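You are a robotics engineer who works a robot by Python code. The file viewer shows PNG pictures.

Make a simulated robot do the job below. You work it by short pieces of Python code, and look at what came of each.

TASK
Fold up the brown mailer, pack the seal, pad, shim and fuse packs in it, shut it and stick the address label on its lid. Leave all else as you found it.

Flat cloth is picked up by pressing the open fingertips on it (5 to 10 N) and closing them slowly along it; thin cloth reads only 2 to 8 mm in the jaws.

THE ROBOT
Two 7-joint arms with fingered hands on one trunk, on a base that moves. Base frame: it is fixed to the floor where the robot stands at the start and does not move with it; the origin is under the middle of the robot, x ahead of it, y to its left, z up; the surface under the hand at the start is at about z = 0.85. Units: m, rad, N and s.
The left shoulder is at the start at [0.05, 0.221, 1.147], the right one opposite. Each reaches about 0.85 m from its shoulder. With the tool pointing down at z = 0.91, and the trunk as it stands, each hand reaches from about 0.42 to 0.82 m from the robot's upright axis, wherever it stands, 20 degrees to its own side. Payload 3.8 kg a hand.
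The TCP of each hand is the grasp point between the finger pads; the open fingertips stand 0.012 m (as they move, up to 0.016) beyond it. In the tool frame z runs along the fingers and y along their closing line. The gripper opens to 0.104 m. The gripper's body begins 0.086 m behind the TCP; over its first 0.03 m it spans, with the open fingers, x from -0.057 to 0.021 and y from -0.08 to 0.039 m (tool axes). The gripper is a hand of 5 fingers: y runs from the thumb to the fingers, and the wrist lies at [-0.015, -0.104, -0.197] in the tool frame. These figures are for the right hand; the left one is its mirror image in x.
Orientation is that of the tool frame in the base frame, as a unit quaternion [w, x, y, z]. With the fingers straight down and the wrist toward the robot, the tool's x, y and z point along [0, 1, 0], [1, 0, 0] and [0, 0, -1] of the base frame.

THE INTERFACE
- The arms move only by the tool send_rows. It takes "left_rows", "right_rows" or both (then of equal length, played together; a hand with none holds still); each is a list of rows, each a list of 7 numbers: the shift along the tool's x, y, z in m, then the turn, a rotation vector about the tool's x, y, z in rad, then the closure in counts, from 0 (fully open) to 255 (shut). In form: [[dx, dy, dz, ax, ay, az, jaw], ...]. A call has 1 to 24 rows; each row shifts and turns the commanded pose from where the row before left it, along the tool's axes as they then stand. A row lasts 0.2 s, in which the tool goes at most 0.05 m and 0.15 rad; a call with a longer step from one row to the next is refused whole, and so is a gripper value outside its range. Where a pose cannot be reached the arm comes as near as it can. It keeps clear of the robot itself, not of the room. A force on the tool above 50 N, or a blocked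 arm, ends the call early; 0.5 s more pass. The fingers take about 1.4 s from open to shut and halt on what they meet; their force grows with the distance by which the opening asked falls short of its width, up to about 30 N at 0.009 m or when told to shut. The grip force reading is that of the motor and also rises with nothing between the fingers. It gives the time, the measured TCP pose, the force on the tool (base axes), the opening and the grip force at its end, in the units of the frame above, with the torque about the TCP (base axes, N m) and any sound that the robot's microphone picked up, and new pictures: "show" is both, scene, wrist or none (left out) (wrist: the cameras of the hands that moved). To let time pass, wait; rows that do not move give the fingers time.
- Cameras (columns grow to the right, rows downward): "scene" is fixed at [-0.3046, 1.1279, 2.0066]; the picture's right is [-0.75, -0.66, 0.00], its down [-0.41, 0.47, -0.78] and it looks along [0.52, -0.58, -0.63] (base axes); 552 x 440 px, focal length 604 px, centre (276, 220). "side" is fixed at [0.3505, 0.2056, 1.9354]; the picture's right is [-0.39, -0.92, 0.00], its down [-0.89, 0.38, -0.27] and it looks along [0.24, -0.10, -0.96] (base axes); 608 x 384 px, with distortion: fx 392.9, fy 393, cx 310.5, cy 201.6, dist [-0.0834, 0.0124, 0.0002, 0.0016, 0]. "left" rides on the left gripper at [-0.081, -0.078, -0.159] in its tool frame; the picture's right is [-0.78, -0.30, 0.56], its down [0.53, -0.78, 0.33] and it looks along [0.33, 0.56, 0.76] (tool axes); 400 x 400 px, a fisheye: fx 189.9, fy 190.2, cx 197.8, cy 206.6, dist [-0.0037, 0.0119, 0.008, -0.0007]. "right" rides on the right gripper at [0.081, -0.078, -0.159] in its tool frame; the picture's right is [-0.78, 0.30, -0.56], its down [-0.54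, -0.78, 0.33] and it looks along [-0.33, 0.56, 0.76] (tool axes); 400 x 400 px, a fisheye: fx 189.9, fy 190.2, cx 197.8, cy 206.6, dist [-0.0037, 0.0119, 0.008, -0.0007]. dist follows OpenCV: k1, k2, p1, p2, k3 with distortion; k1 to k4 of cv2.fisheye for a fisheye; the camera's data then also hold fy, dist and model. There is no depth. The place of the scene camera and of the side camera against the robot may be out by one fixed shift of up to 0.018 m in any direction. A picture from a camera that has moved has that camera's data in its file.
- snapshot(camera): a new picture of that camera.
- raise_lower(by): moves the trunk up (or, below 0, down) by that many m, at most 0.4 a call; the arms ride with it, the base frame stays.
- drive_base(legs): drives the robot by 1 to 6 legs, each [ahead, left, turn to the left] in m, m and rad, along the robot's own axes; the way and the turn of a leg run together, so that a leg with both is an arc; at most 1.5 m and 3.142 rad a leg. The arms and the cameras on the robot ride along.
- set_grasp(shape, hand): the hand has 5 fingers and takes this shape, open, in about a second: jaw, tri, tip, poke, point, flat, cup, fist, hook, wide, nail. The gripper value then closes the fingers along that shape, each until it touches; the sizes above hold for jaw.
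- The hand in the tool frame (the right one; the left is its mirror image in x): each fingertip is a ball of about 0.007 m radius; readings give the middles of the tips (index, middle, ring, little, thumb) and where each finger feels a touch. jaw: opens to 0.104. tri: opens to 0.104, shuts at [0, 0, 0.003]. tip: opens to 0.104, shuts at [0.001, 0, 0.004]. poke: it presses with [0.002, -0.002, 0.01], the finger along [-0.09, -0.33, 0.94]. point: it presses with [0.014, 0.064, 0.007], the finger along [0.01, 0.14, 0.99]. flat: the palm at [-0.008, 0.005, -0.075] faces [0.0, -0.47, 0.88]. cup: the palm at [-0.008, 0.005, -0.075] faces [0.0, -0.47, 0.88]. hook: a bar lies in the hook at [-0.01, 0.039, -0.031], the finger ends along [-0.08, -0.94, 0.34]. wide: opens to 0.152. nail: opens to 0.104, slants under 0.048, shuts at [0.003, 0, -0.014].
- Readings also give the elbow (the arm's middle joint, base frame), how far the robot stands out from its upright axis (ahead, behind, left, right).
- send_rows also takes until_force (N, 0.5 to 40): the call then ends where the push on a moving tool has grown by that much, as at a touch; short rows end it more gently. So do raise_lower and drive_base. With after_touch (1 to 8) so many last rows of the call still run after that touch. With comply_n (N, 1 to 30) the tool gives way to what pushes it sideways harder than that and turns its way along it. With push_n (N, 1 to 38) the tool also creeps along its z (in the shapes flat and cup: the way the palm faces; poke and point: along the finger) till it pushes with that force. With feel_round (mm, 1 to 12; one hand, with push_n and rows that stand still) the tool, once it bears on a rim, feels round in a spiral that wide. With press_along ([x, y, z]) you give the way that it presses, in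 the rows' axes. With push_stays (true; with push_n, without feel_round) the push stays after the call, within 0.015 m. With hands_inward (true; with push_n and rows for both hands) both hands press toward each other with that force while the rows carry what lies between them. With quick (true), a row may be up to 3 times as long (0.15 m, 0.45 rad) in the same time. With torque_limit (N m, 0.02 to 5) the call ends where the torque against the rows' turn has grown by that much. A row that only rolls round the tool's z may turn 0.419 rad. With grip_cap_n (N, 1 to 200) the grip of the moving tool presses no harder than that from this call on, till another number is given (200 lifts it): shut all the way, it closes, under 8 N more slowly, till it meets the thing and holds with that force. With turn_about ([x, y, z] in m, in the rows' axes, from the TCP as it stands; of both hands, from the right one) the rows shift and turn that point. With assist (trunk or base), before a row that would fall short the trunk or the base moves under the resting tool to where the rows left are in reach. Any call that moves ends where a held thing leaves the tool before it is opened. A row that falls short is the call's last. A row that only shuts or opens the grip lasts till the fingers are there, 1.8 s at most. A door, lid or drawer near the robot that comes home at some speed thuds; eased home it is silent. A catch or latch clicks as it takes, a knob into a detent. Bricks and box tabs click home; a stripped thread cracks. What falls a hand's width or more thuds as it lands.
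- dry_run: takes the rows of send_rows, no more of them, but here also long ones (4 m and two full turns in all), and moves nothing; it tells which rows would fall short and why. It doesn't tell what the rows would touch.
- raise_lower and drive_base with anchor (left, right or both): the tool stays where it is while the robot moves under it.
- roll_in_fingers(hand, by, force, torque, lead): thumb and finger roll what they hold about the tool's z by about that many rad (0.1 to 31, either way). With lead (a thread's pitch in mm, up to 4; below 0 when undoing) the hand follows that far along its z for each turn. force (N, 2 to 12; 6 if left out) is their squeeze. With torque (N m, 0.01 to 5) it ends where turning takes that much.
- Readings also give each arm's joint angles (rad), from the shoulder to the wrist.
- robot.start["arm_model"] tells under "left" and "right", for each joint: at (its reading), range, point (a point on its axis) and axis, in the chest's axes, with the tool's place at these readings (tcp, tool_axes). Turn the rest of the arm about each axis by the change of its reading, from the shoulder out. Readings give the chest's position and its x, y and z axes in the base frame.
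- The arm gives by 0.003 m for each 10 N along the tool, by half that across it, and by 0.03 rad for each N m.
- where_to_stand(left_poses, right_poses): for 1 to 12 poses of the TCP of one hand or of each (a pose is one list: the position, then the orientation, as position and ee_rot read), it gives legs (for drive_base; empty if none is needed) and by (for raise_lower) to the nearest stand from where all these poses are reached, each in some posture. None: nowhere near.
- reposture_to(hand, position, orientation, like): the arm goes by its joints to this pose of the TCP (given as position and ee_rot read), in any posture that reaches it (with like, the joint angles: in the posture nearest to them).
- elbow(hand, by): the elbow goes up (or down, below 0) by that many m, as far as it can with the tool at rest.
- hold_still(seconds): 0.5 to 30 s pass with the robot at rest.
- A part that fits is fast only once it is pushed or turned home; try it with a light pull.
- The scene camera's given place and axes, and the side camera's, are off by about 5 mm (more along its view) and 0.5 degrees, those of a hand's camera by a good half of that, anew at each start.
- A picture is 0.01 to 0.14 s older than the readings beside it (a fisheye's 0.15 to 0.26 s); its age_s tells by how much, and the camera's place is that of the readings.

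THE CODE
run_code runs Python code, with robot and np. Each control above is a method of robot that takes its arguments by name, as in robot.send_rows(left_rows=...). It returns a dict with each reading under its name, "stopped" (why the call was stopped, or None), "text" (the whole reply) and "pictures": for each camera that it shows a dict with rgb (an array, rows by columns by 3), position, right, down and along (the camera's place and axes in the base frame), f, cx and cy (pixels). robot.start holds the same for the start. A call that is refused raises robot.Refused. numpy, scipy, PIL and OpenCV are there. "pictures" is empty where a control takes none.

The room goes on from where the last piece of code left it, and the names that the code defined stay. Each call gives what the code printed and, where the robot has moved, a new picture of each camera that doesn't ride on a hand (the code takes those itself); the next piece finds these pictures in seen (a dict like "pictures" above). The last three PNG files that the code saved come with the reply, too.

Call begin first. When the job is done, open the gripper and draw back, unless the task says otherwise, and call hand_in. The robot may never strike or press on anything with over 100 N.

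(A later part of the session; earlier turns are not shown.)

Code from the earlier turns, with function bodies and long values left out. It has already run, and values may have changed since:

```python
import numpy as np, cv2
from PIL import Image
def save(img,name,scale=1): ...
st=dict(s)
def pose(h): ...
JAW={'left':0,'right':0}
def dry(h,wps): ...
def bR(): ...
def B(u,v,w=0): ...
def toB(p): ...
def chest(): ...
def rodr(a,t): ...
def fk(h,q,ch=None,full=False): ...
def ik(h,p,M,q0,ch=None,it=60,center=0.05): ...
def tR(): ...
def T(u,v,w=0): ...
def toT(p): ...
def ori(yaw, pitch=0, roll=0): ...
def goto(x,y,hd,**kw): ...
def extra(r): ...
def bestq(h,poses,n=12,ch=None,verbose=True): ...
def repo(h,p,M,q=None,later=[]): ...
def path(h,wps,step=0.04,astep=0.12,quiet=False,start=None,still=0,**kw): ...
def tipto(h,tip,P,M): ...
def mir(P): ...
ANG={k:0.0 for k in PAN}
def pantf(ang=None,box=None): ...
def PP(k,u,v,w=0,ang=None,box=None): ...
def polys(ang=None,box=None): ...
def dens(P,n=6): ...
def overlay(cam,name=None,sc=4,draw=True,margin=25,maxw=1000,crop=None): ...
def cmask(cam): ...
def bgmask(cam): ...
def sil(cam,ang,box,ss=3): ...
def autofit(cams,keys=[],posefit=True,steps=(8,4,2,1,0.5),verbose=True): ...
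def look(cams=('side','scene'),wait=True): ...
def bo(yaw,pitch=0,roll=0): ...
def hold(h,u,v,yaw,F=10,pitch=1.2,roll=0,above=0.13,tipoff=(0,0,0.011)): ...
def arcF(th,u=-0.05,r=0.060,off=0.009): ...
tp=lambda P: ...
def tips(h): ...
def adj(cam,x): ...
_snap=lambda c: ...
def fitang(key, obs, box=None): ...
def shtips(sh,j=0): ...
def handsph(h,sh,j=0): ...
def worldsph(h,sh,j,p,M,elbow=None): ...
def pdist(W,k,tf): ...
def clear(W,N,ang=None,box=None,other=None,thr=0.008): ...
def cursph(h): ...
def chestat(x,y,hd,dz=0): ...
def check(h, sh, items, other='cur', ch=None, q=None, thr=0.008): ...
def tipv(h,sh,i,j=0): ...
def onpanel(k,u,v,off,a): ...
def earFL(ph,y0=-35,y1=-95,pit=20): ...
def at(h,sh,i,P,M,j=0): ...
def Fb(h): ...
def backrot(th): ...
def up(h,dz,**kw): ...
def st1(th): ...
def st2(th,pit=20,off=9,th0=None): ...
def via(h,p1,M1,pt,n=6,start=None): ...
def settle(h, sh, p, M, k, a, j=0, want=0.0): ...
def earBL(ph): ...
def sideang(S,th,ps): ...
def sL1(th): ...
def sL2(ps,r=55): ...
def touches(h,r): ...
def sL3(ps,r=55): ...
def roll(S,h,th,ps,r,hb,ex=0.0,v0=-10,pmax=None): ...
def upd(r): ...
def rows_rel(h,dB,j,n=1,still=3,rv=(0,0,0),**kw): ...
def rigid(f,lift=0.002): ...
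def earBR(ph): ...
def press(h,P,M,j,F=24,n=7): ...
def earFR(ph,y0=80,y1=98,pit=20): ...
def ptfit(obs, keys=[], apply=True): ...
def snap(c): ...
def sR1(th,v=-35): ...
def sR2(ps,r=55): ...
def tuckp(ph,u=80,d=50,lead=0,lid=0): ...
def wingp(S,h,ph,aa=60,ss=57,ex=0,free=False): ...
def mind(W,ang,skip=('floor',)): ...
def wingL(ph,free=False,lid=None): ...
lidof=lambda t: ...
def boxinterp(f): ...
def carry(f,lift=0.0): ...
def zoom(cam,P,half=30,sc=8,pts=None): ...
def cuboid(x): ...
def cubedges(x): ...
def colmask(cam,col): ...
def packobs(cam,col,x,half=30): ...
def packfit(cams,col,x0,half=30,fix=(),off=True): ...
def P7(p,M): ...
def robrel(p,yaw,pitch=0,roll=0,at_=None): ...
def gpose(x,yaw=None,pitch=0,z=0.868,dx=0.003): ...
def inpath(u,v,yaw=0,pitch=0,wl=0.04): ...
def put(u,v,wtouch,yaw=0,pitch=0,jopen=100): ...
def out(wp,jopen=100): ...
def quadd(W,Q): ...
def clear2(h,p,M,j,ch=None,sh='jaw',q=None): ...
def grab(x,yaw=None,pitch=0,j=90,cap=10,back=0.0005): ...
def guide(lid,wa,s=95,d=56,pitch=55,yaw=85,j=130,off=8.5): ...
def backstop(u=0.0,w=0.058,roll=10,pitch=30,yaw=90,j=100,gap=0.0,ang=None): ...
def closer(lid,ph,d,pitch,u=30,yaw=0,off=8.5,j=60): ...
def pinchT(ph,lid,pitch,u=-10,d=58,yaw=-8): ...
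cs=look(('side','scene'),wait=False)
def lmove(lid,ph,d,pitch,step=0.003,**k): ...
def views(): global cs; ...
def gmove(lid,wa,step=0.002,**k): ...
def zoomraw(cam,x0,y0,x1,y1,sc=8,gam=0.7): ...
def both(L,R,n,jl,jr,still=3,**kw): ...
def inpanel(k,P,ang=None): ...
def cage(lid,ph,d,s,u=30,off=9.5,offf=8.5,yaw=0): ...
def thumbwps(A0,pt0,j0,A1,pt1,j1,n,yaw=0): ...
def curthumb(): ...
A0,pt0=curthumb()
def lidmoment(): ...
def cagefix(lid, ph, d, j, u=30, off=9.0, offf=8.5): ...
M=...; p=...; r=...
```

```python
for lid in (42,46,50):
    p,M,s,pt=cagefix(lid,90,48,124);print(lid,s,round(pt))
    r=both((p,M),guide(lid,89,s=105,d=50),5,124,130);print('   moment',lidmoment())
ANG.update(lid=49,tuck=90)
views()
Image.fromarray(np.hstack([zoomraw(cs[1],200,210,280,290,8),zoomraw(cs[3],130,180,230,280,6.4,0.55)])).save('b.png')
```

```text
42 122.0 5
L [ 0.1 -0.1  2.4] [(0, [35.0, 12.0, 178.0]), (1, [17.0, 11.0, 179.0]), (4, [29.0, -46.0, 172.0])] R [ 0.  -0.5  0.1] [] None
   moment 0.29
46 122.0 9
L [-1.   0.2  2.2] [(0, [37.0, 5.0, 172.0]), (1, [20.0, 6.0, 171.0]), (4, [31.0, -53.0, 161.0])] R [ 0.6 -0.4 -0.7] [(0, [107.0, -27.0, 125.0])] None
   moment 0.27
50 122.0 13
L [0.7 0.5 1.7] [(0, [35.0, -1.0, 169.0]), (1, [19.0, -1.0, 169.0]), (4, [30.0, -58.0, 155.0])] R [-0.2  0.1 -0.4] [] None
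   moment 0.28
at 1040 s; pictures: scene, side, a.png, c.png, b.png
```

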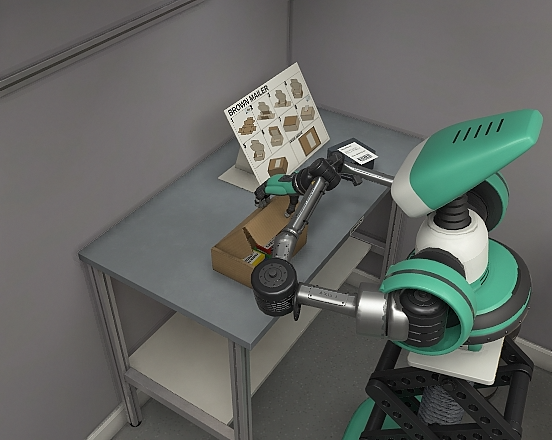

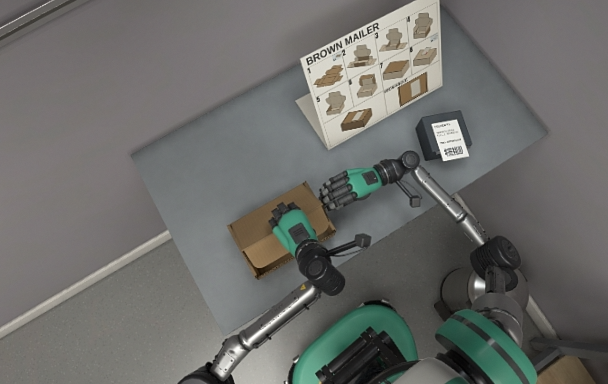

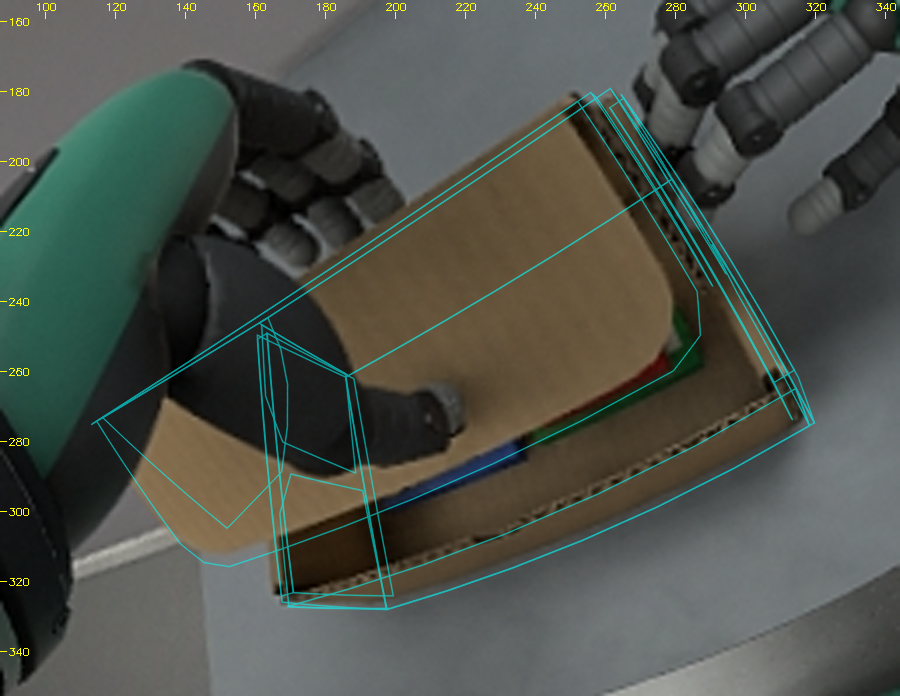

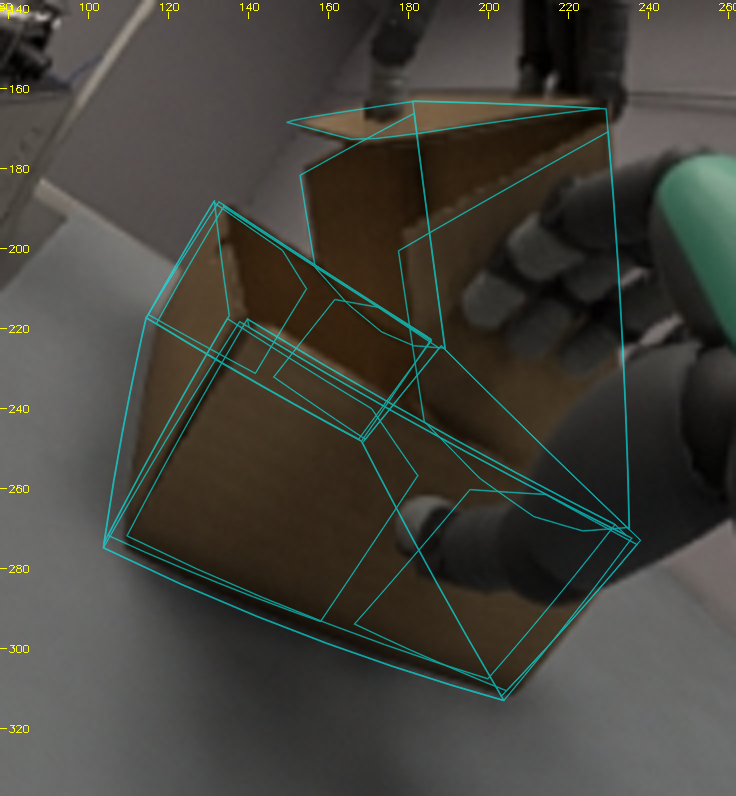

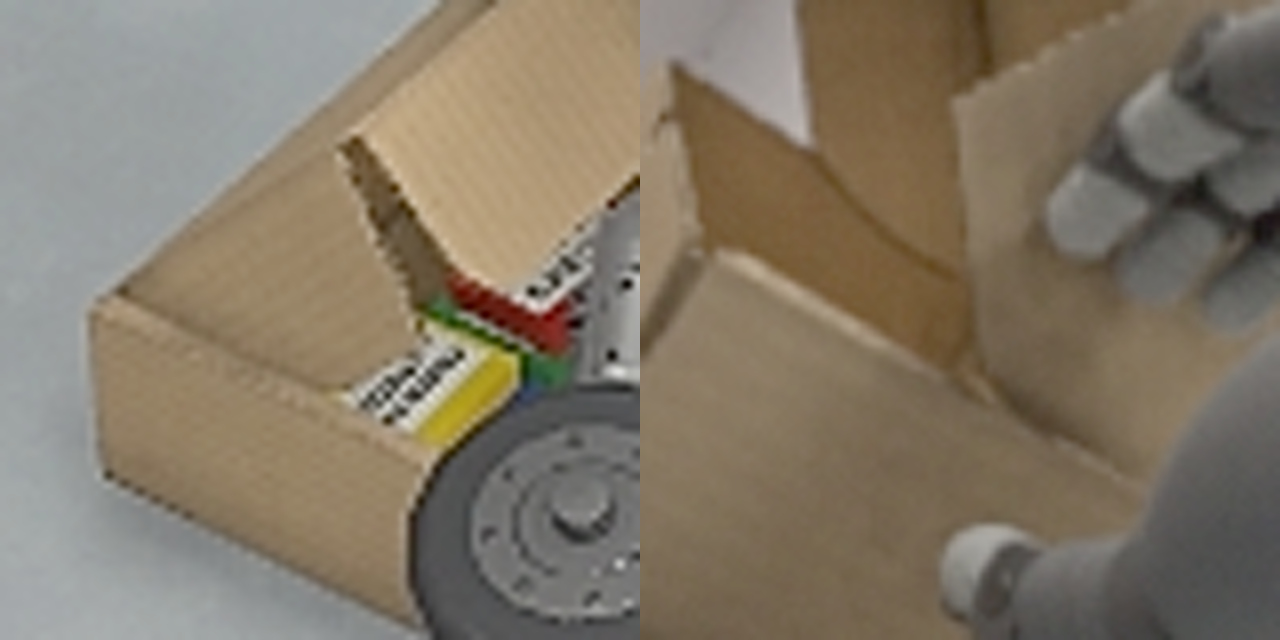

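```python
p,M,s,pt=cagefix(54,90,48,124)
r=both((p,M),guide(54,89,s=112,d=46),5,124,130);print('   moment',lidmoment())
ANG.update(lid=53,tuck=90,wR=89)
for roll_,pitch_,yaw_ in [(10,30,90),(16,25,90),(16,25,97),(12,25,100)]:
    pb,Mb=backstop(u=0.0,w=0.056,roll=roll_,pitch=pitch_,yaw=yaw_,j=130)
    W,N=worldsph('right','jaw',130,pb,Mb);d=pdist(W,'back',pantf())
    print(roll_,pitch_,yaw_,{n:round(d[N==n].min()*1000) for n in ('tip0','f0','tip4','th','palm')},(toB(pb)*1000).round(),(toB(W[N=='tip4'][0,:3])*1000).round())
    check('right','jaw',[('',pb,Mb,130,{})],thr=0.012);clear2('right',pb,Mb,130)
print(st['right_joint angles'])
```

```text
L [ 0.  -0.7  2.2] [(0, [33.0, -6.0, 160.0]), (1, [17.0, -7.0, 161.0]), (4, [27.0, -65.0, 143.0])] R [-0.1 -0.5  0.1] [] None
   moment 0.18
10 30 90 {'tip0': 2, 'f0': 3, 'tip4': 5, 'th': 0, 'palm': 27} [30. 97. 42.] [57. 93. 24.]
 ik 0.54 ['back-th 0', 'eBR-th 3', 'lid-th 0', 'wR-th 1', 'sR-th 10', 'tR-th 10', 'iR-th 10']
[0.671 0.176 0.892] ik 0.000 0.54 card wrist 45 wall arm 596
16 25 90 {'tip0': 0, 'f0': 1, 'tip4': 0, 'th': 0, 'palm': 32} [31. 94. 45.] [59. 89. 30.]
 ik 0.43 ['back-th 0', 'eBR-th 4', 'lid-f0 3', 'wR-th 5', 'sR-th 11', 'iR-th 10']
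[0.668 0.174 0.895] ik 0.000 0.43 card wrist 43 wall arm 618
16 25 97 {'tip0': 0, 'f0': 1, 'tip4': 7, 'th': 9, 'palm': 36} [30. 97. 45.] [59. 96. 30.]
 ik FAIL 0.022 ['back-tip0 0', 'lid-f0 3', 'OTHER arm-cam 10']
[0.672 0.176 0.895] ik 0.022 0.02 card wrist 26 wall arm 665
12 25 100 {'tip0': 0, 'f0': 1, 'tip4': 12, 'th': 14, 'palm': 36} [ 29. 100.  45.] [ 58. 101.  29.]
 ik FAIL 0.024 ['back-tip0 0', 'lid-f0 1', 'OTHER arm-cam 8']
[0.674 0.176 0.895] ik 0.024 0.02 card wrist 28 wall arm 666
[0.414, 0.86, -0.166, 1.58, 2.44, -1.215, -1.447]
at 1042 s; pictures: scene, side
```

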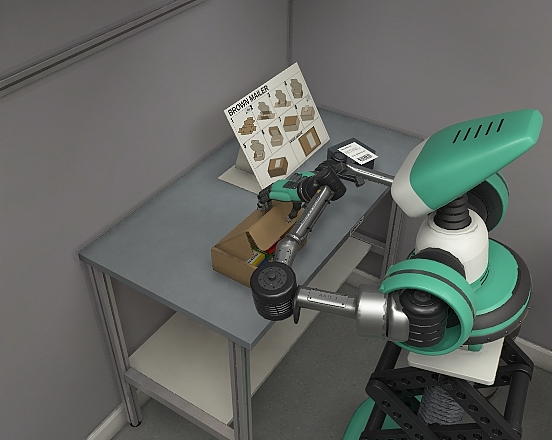

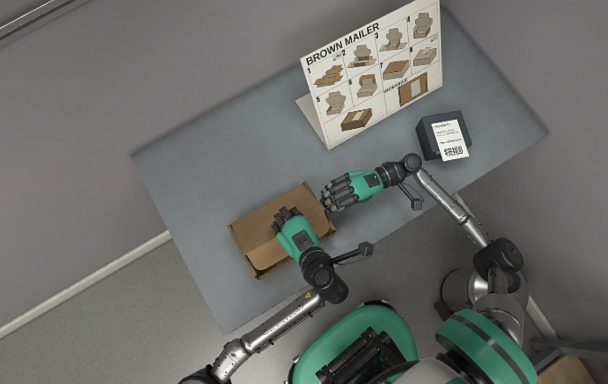

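```python
pb,Mb=backstop(u=0.0,w=0.058,roll=11,pitch=30,yaw=90,j=130)
p,M=pose('right');dv=bR()@np.array([0,1,0])
wr_=[(p+bR()@np.array([0.035,0,0.01]),M,130),(B(0.18,0.06,0.125),bo(87,42,0),130),(B(0.14,0.115,0.11),bo(90,35,3),130),(pb+bR()@np.array([0.03,0.018,0.04]),bo(90,31,8),130),(pb+0.014*dv,Mb,130)]
check('right','jaw',[(str(i),p,M,j,{}) for i,(p,M,j) in enumerate(wr_)],thr=0.02)
for p,M,j in wr_: clear2('right',p,M,j)
print(dry('right',wr_))
```

```text
0 ik 0.54 []
1 ik 0.41 []
2 ik 0.33 []
3 ik 0.43 ['back-th 18', 'eBR-th 19', 'lid-th 18', 'wR-th 18']
4 ik 0.27 ['back-th 14', 'eBR-th 16', 'lid-th 14', 'wR-th 15', 'TABLE-tip4 18']
[0.569 0.015 0.956] ik 0.000 0.54 card wrist 176 wall wrist 476
[0.655 0.022 0.975] ik 0.000 0.45 card wrist 125 wall wrist 482
[0.704 0.069 0.96 ] ik 0.000 0.36 card wrist 67 wall wrist 532
[0.693 0.149 0.934] ik 0.000 0.46 card wrist 51 wall arm 593
[0.685 0.178 0.894] ik 0.000 0.27 card wrist 32 wall arm 631
every row is in reach
right fingertips at the last pose, as now bent (base frame): [[0.676, 0.209, 0.907], [0.693, 0.21, 0.903], [0.709, 0.211, 0.904], [0.728, 0.209, 0.912], [0.684, 0.151, 0.875]]
at 1042 s; pictures: scene, side
```

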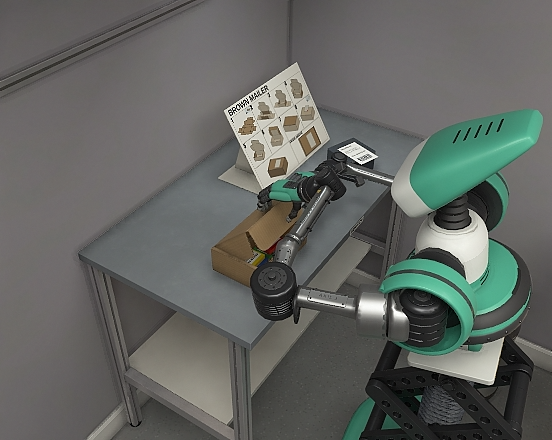

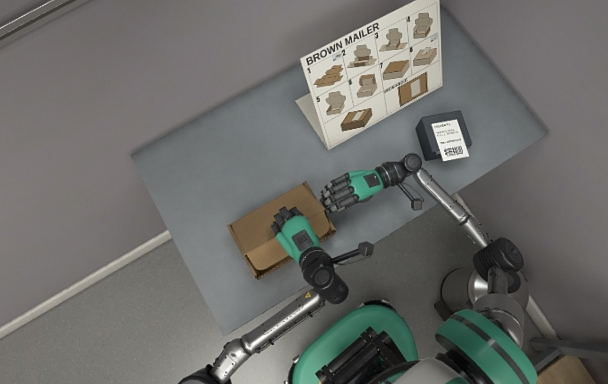

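```python
r=path('right',wr_[:1],step=0.012,quiet=True)
r=path('right',wr_[1:4],step=0.02,astep=0.08,still=2)
print(Fb('left'),touches('left',r))
r=path('right',wr_[4:],step=0.01,astep=0.06,still=2)
print(Fb('left'),touches('left',r),touches('right',r))
views()
Image.fromarray(zoomraw(cs[0],220,110,400,290,5,0.9)).save('b.png')
```

```text
> left_touch: [[-0.0048, 0.0274, 0.0075], [0.0108, 0.028, 0.0068], -, -, [-0.0005, -0.0298, 0.0078]]
  > right joints allow a turn about the tool's z of: [3.142, 0.0]
right p [0.6925 0.1489 0.9337] z [-0.19  0.49 -0.85] y [-0.04  0.86  0.51] F [-1.5, 0.9, 0.7] gap 0.0512 gf 0.0
[-0.1 -0.8  1.4] [(0, [33.0, -8.0, 160.0]), (1, [17.0, -8.0, 161.0]), (4, [28.0, -63.0, 143.0])]
  > left_touch: [-, [0.0117, 0.0271, 0.0066], -, -, [-0.0003, -0.0309, 0.0075]]
  > right joints allow a turn about the tool's z of: [2.967, 0.0]
right p [0.6846 0.178  0.8937] z [-0.22  0.47 -0.86] y [-0.02  0.87  0.48] F [-1.0, 0.1, 0.2] gap 0.0512 gf 0.0
[ 0.3 -0.4  1.4] [(1, [16.0, -8.0, 160.0]), (4, [28.0, -64.0, 143.0])] []
at 1049 s; pictures: scene, side, a.png, c.png, b.png
```

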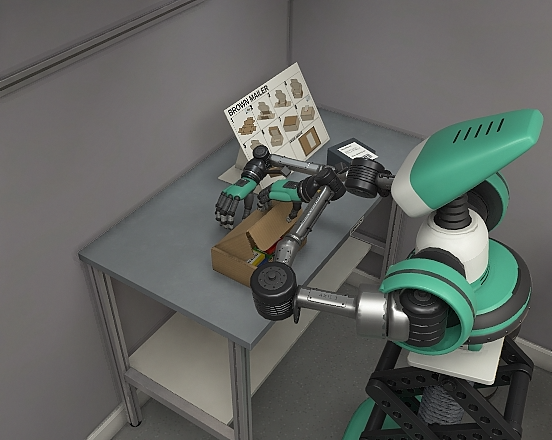

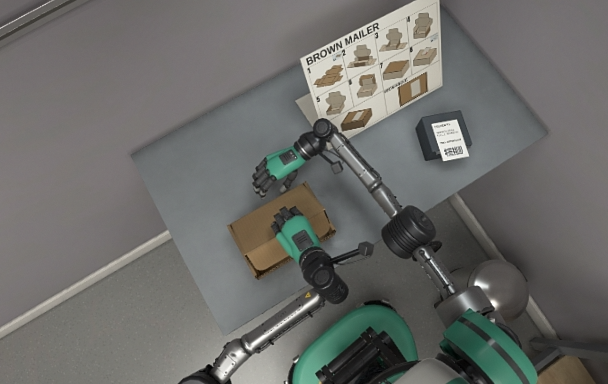

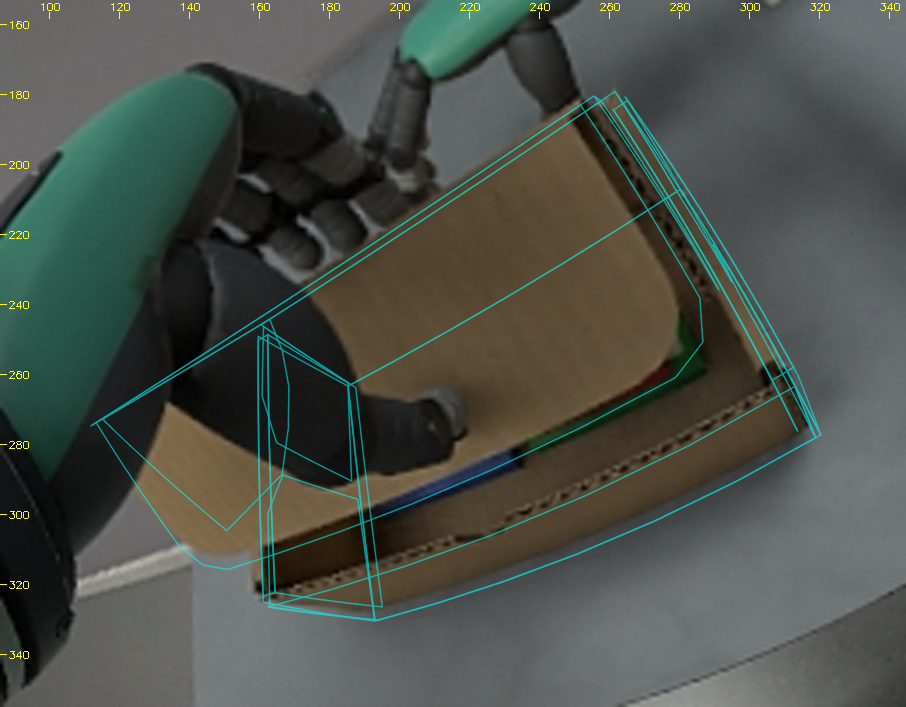

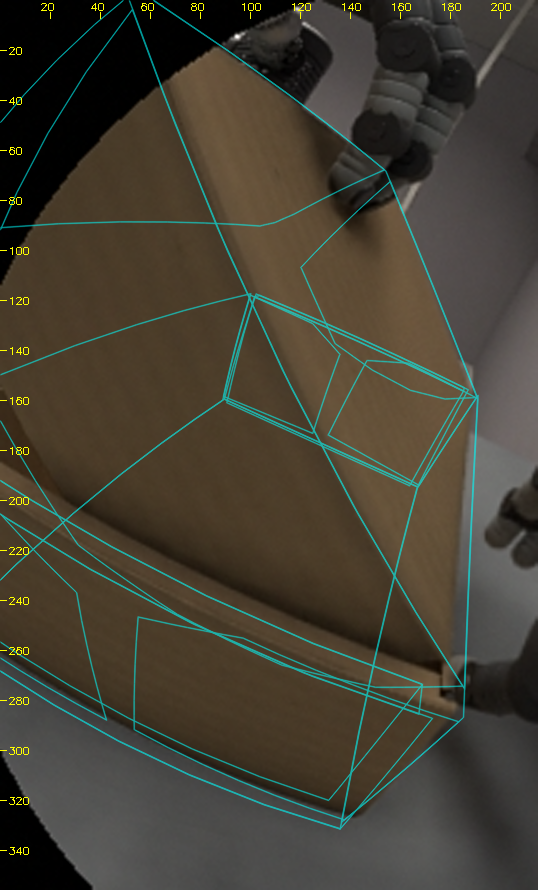

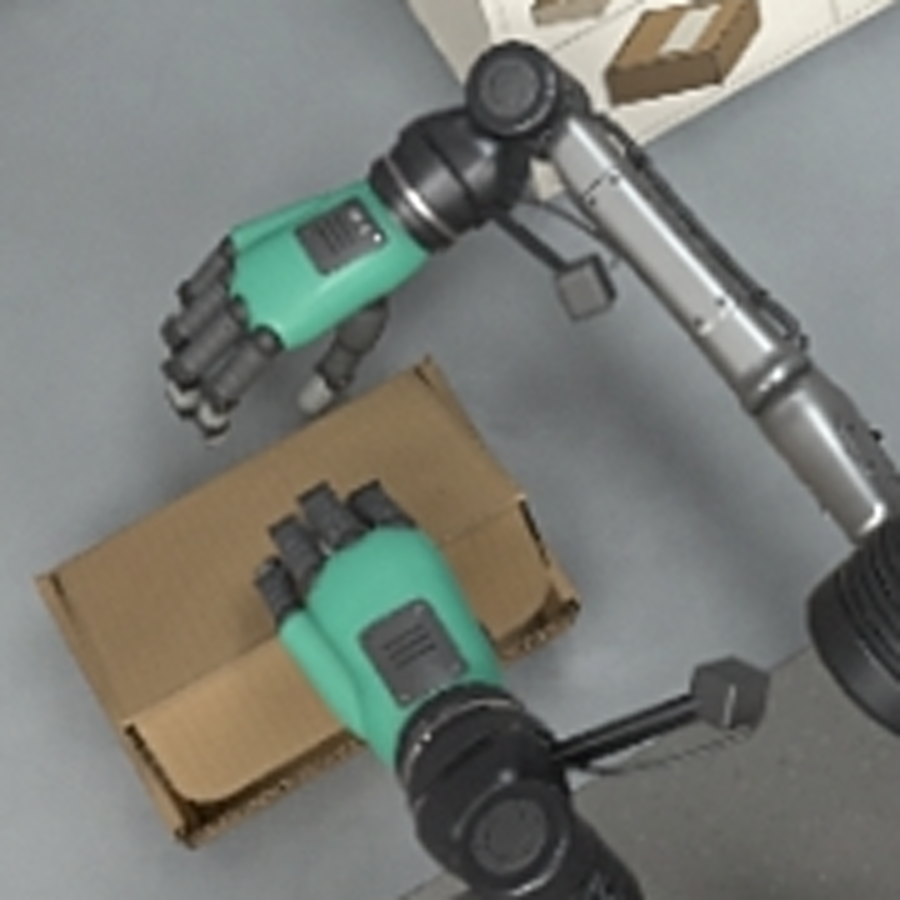

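```python
for g in (0.006,0.002,-0.001,-0.003,-0.005,-0.007):
    r=path('right',[(pb+g*dv,Mb,130)],step=0.003,still=3,quiet=True)
    t=touches('right',r);print(g,Fb('right'),t,'L',Fb('left'),(tips('right')[[0,4]]*1000).round())
    if t: break
cs=look(('side','scene','left','right'))
save(cs[3]['rgb'],'c.png',2.2);Image.fromarray(zoomraw(cs[0],220,140,360,290,6,0.9)).save('b.png')
```

```text
0.006 [-0.1 -0.1 -0.4] [] L [ 0.3 -1.3  1.2] [[ 1. 98. 58.]
 [58. 98. 26.]]
0.002 [-0.3  0.2  0. ] [] L [ 0.1 -0.4  1.4] [[-0. 95. 57.]
 [57. 95. 25.]]
-0.001 [-0.2  0.  -0. ] [] L [-0.2 -0.8  0.8] [[-2. 92. 58.]
 [55. 92. 26.]]
-0.003 [-0.  -0.   0.2] [] L [-0.  -0.9  1.6] [[ 0. 90. 57.]
 [57. 90. 25.]]
-0.005 [0.  0.2 0.1] [] L [ 0.1 -0.7  1.2] [[-0. 88. 56.]
 [57. 88. 23.]]
-0.007 [-0.3  1.5  0. ] [(0, [-3.0, 80.0, 57.0]), (4, [56.0, 80.0, 26.0])] L [-0.1 -0.8  1.6] [[-2. 85. 57.]
 [56. 86. 25.]]
at 1057 s; pictures: scene, side, c.png, b.png
```

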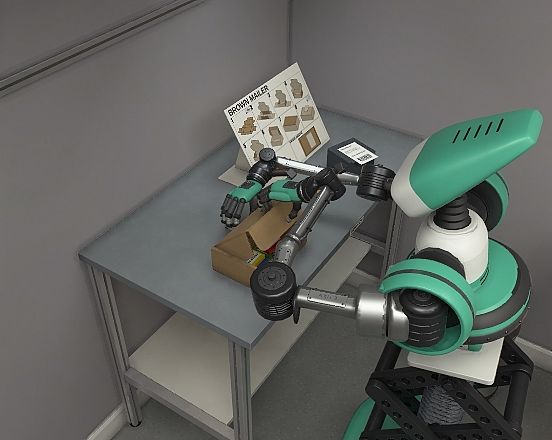

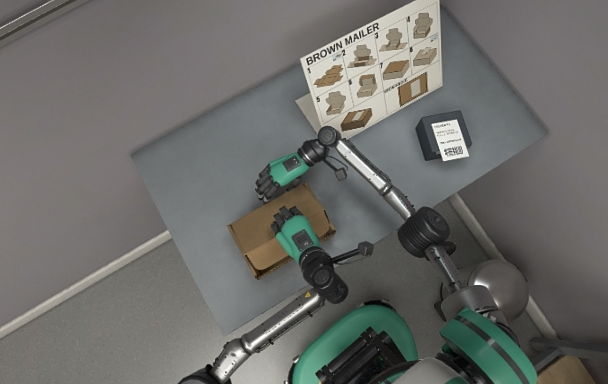

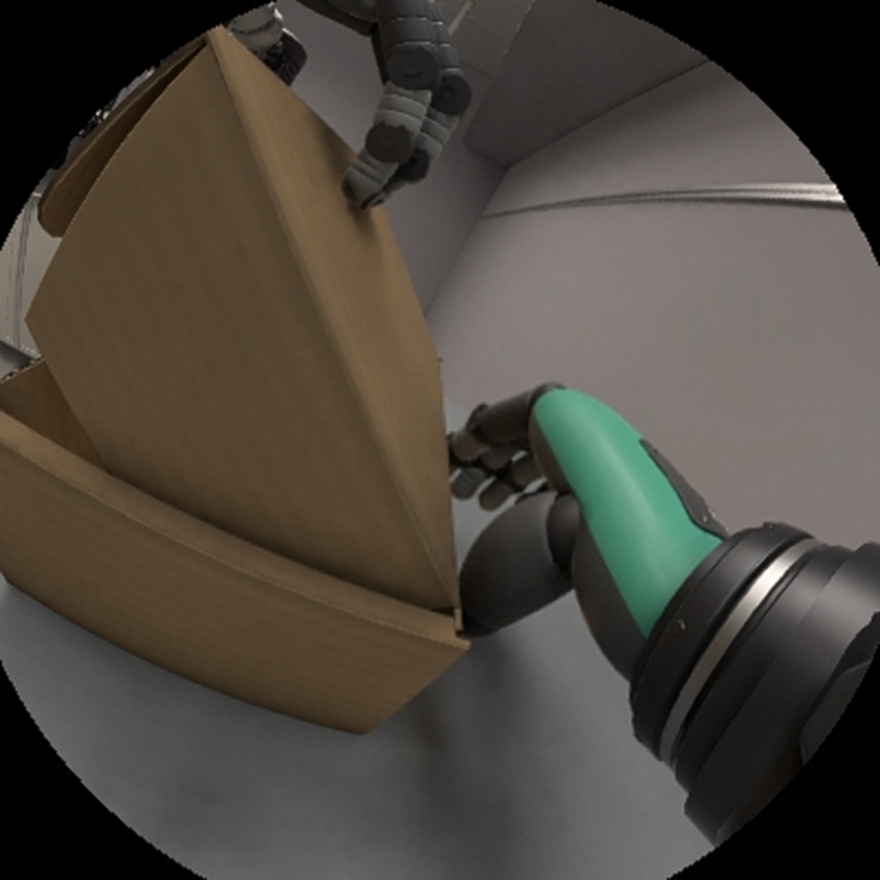

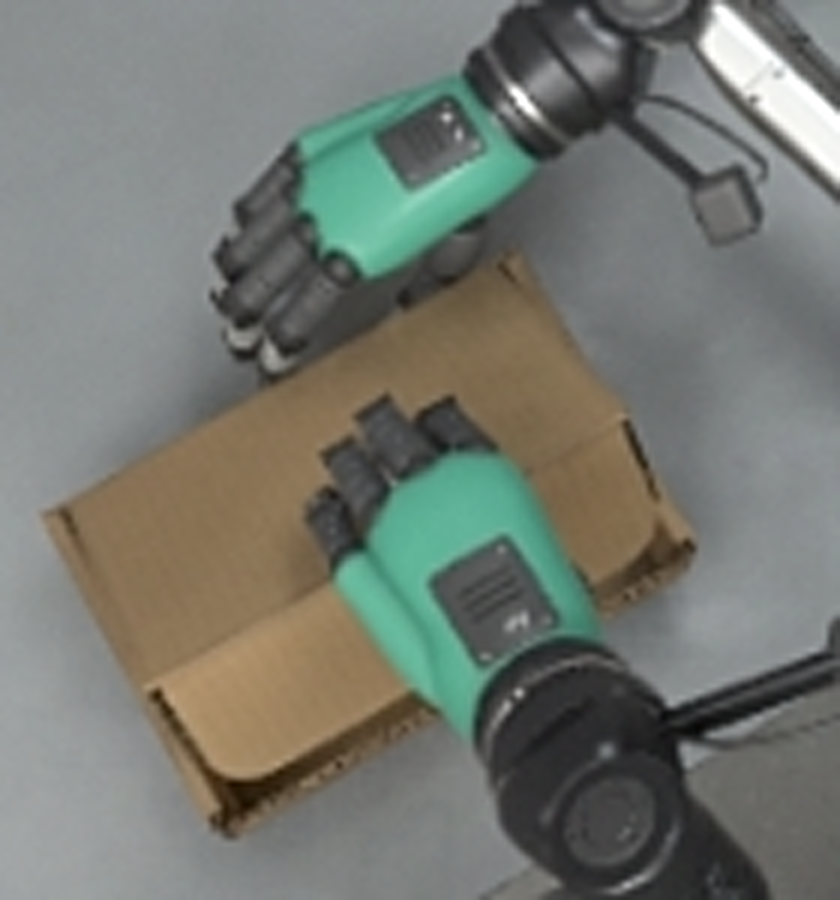

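```python
ANG.update(back=89.3,front=89.5,lid=48,tuck=94)
tp=tips('left');print('thumb in tuck',inpanel('tuck',B(*tp[4]))-[0,306,0],'fingers in lid',inpanel('lid',B(*tp[0]))-[0,156,0],inpanel('lid',B(*tp[1]))-[0,156,0])
p,M=pose('left');print('model tips',toB(p+M@tipv('left','jaw',4,124))*1000,toB(p+M@tipv('left','jaw',1,124))*1000,tp[[4,1]]*1000)
def cmove(lid,ph,d,j=124,n=6,**k):
    p,M,s,pt=cagefix(lid,ph,d,j,**k)
    r=path('left',[(p,M,j,n)],still=3,quiet=True)
    print((lid,ph,d),'s',s,'pitch',round(pt),'L',Fb('left'),touches('left',r),'R',Fb('right'),touches('right',r),r['stopped']);ANG.update(lid=lid,tuck=ph);return r
r=cmove(51,99,49,offf=9.5)
r=cmove(55,105,49,offf=9.5)
def views2():
    global cs
    cs=look(('side','scene','left','right'))
    overlay(cs[2],'a.png');save(cs[3]['rgb'][:260,:260],'c.png',3.5)
    Image.fromarray(np.hstack([zoomraw(cs[0],220,170,350,295,6,0.9),zoomraw(cs[1],205,190,315,294,7.2,0.8)[:750][:, :800] if False else cv2.resize(zoomraw(cs[1],205,190,315,300,7,0.8),(750,750))])).save('b.png')
views2()
```

```text
thumb in tuck [28.  51.3 -5.6] fingers in lid [ 34.4 115.2  -7.1] [ 17.8 115.3  -7.6]
model tips [ 29.0206 -66.9721 145.7518] [ 17.6482  -1.4727 163.5646] [[ 27.9587 -68.7481 145.209 ]
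 [ 17.8453  -1.6586 163.7718]]
(51, 99, 49) s 118.5 pitch 22 L [-0.4 -1.   1.4] [(4, [31.0, -66.0, 135.0])] R [ 0.5  1.7 -0.2] [(4, [55.0, 79.0, 25.0])] None
(55, 105, 49) s 113.0 pitch 26 L [ 0.2 -1.3  2. ] [(4, [29.0, -62.0, 122.0])] R [ 0.3  2.1 -0.2] [(4, [55.0, 79.0, 25.0])] None
at 1062 s; pictures: scene, side, a.png, c.png, b.png
```

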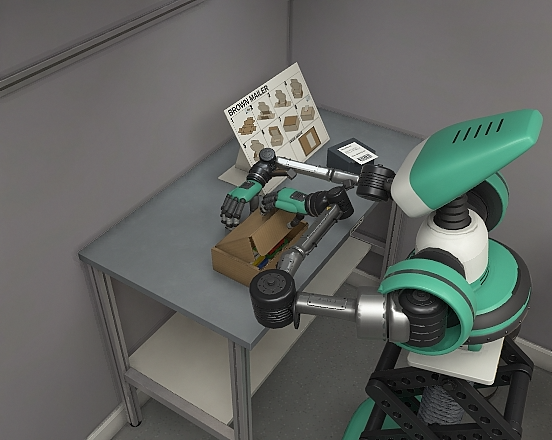

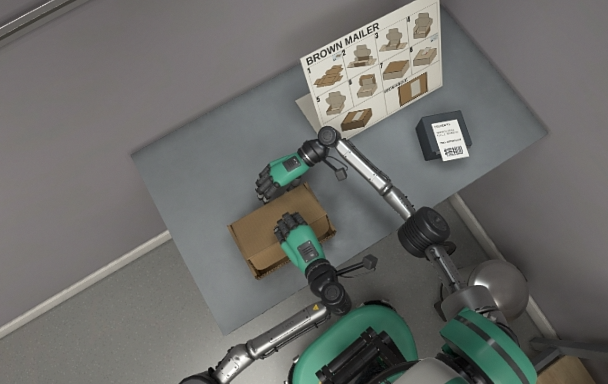

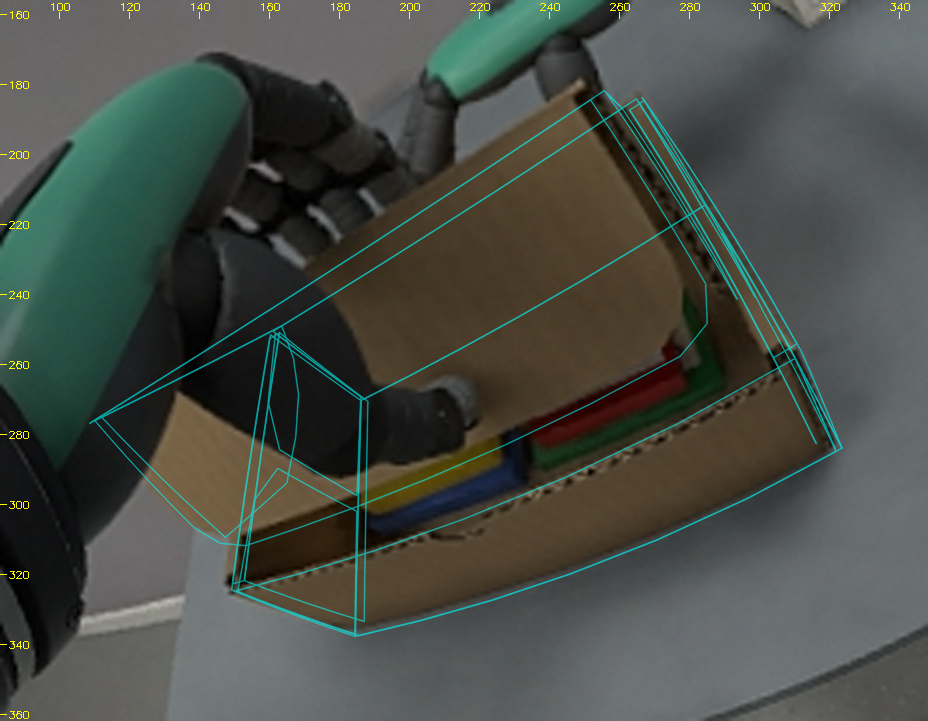

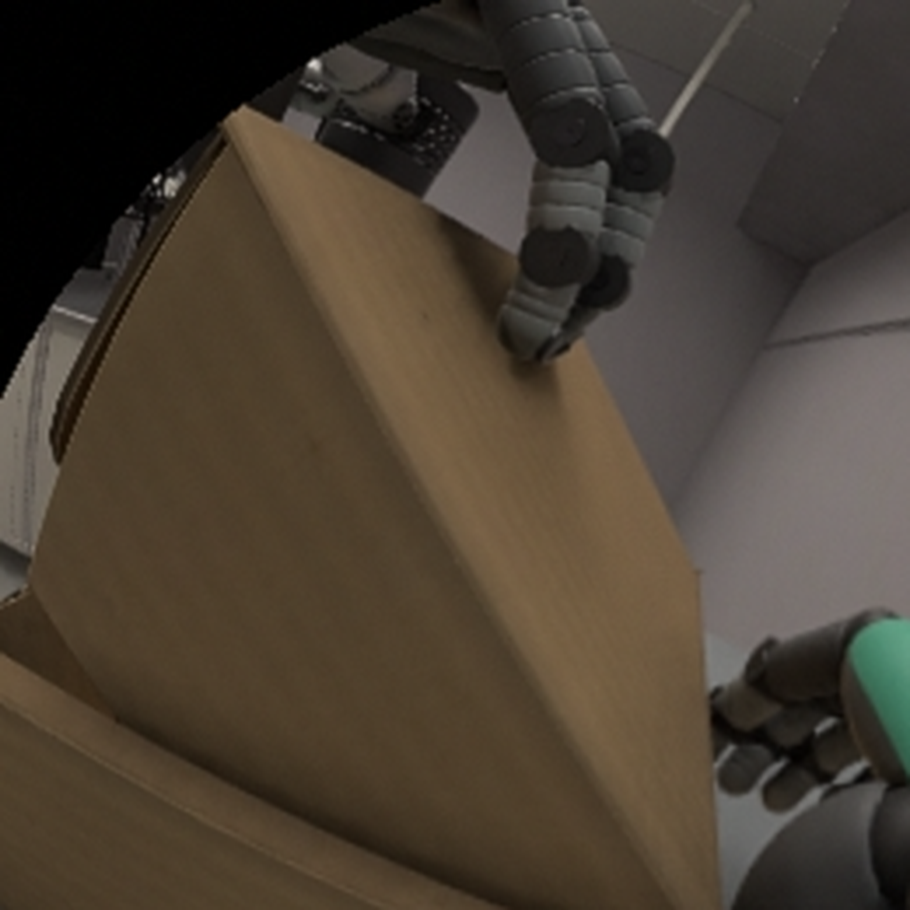

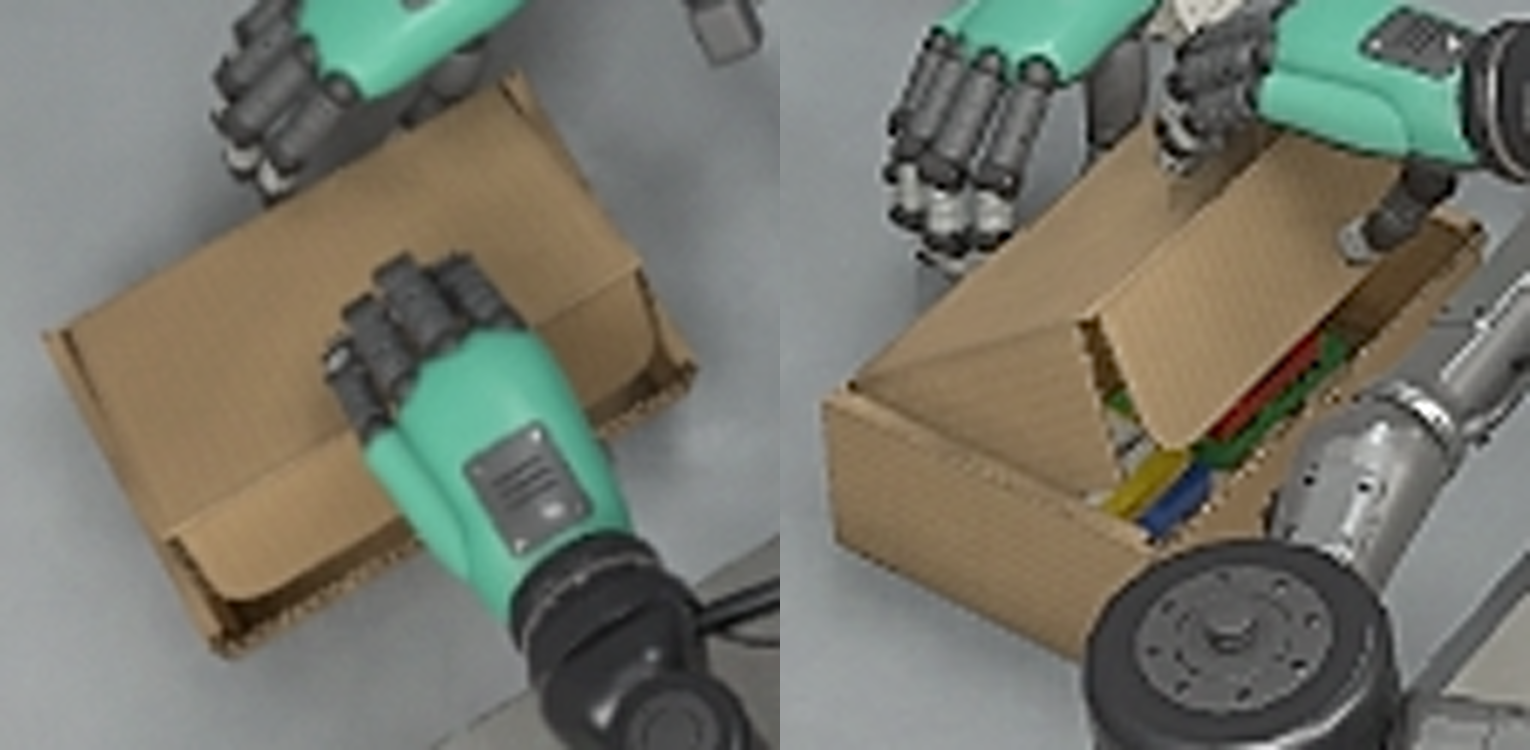

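```python
r=cmove(59,104,49,offf=8.5)
r=cmove(62,104,48,offf=8.5)
views2()
```

```text
(59, 104, 49) s 112.5 pitch 29 L [-0.4 -0.6  2. ] [(0, [35.0, -18.0, 141.0]), (1, [18.0, -18.0, 140.0]), (4, [28.0, -71.0, 111.0])] R [0.5 1.3 0.2] [(4, [55.0, 78.0, 25.0])] None
(62, 104, 48) s 111.0 pitch 30 L [-1.1 -2.2  2.6] [(0, [37.0, -17.0, 135.0]), (1, [20.0, -16.0, 135.0]), (4, [30.0, -67.0, 105.0])] R [-0.2  1.7 -0.6] [(4, [55.0, 79.0, 26.0])] None
at 1066 s; pictures: scene, side, a.png, c.png, b.png
```

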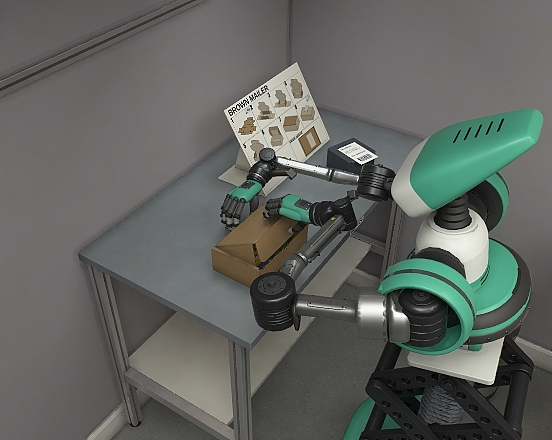

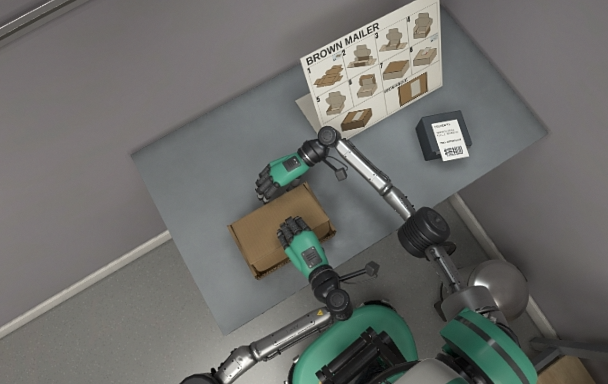

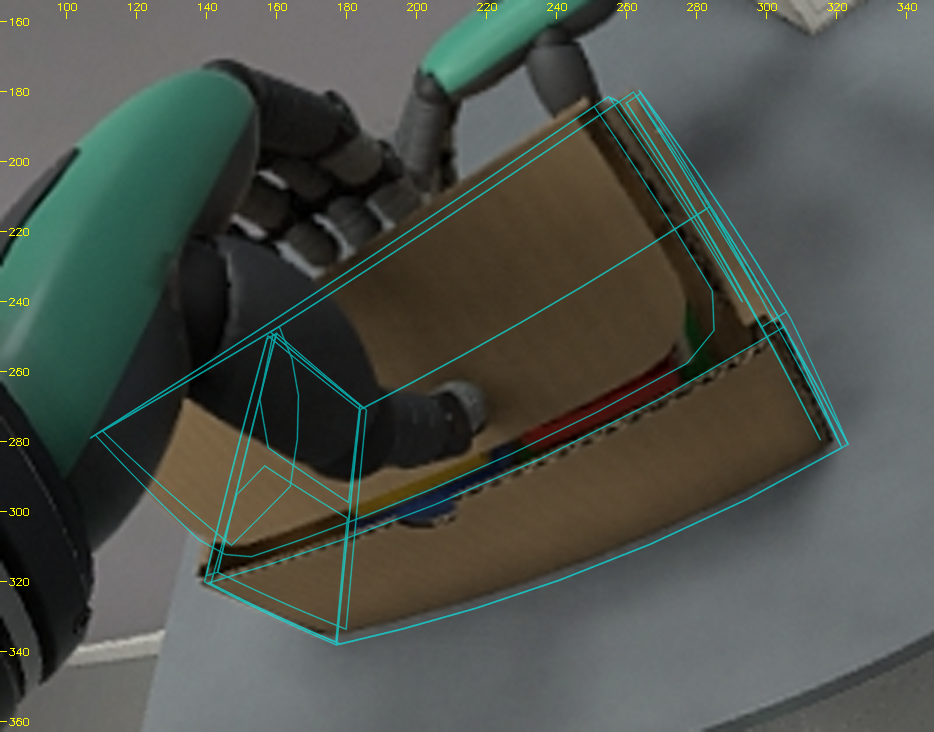

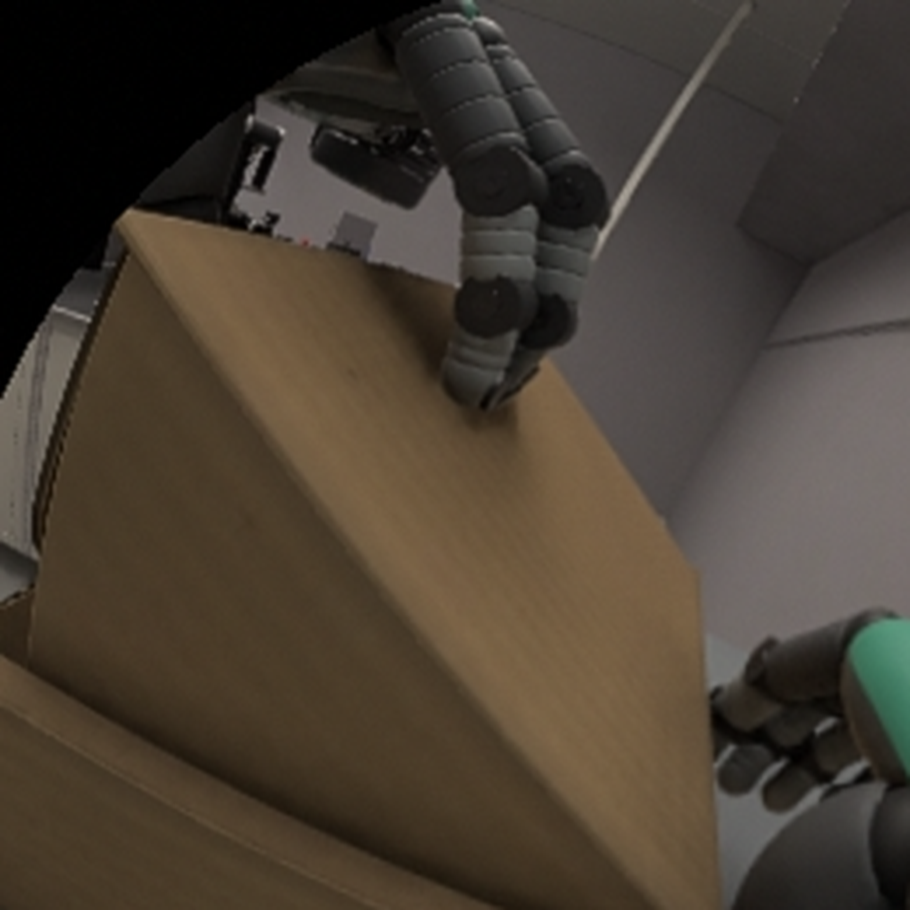

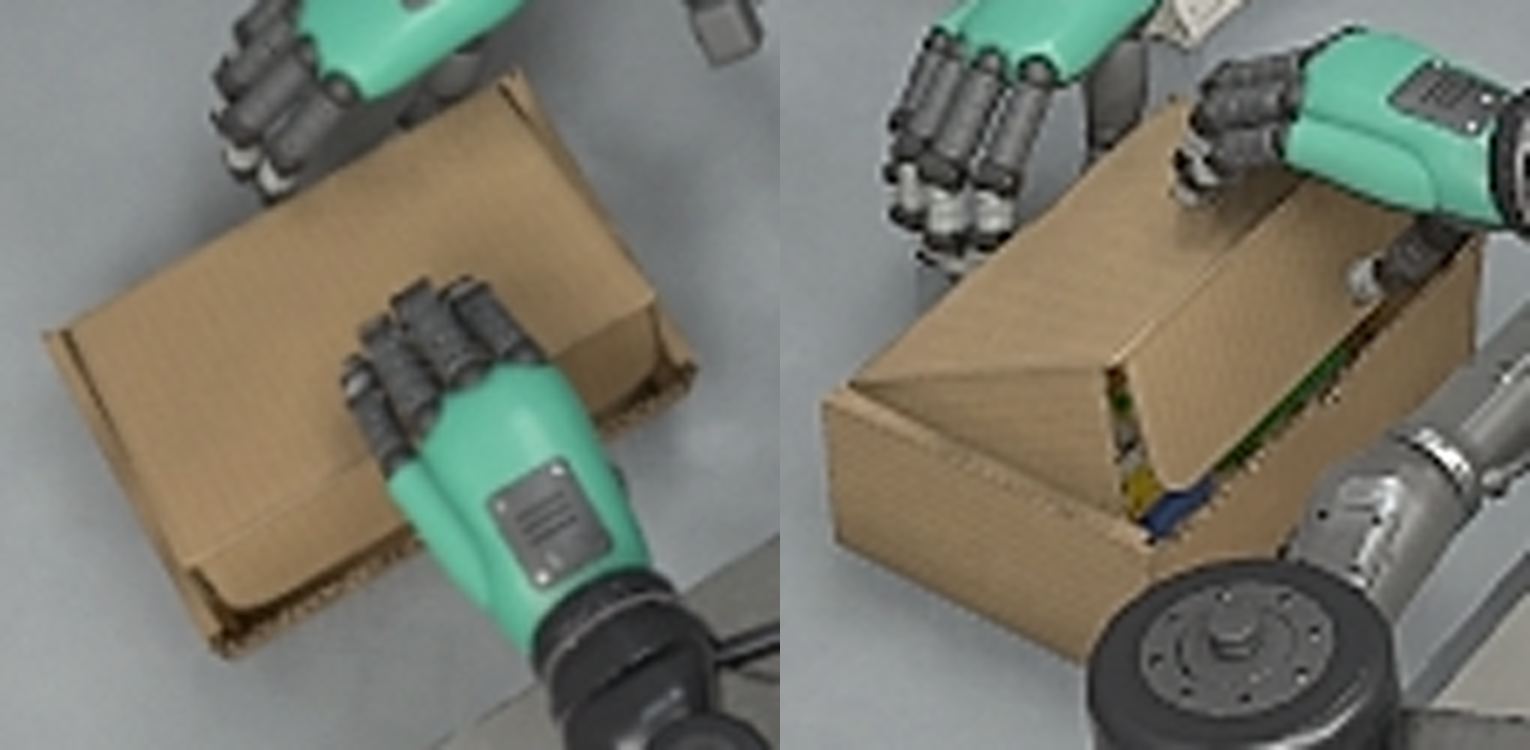

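```python
r=cmove(65,103.5,46,offf=8.5)
r=cmove(68.5,103,44,offf=8.5)
views2();print((tips('left')*1000).round())
```

```text
(65, 103.5, 46) s 109.0 pitch 30 L [ 1.4 -0.9  2.1] [(0, [34.0, -19.0, 129.0]), (1, [16.0, -20.0, 130.0]), (4, [28.0, -70.0, 99.0])] R [0.2 1.3 0.2] [(4, [56.0, 78.0, 25.0])] None
(68.5, 103, 44) s 107.5 pitch 31 L [-1.  -2.2  2.2] [(0, [35.0, -22.0, 122.0]), (1, [18.0, -22.0, 121.0]), (4, [29.0, -72.0, 92.0])] R [0.  1.2 0.4] [(4, [56.0, 78.0, 26.0])] None
[[ 36. -18. 129.]
 [ 18. -19. 128.]
 [  3. -20. 132.]
 [-12. -25. 143.]
 [ 31. -79.  94.]]
at 1071 s; pictures: scene, side, a.png, c.png, b.png
```

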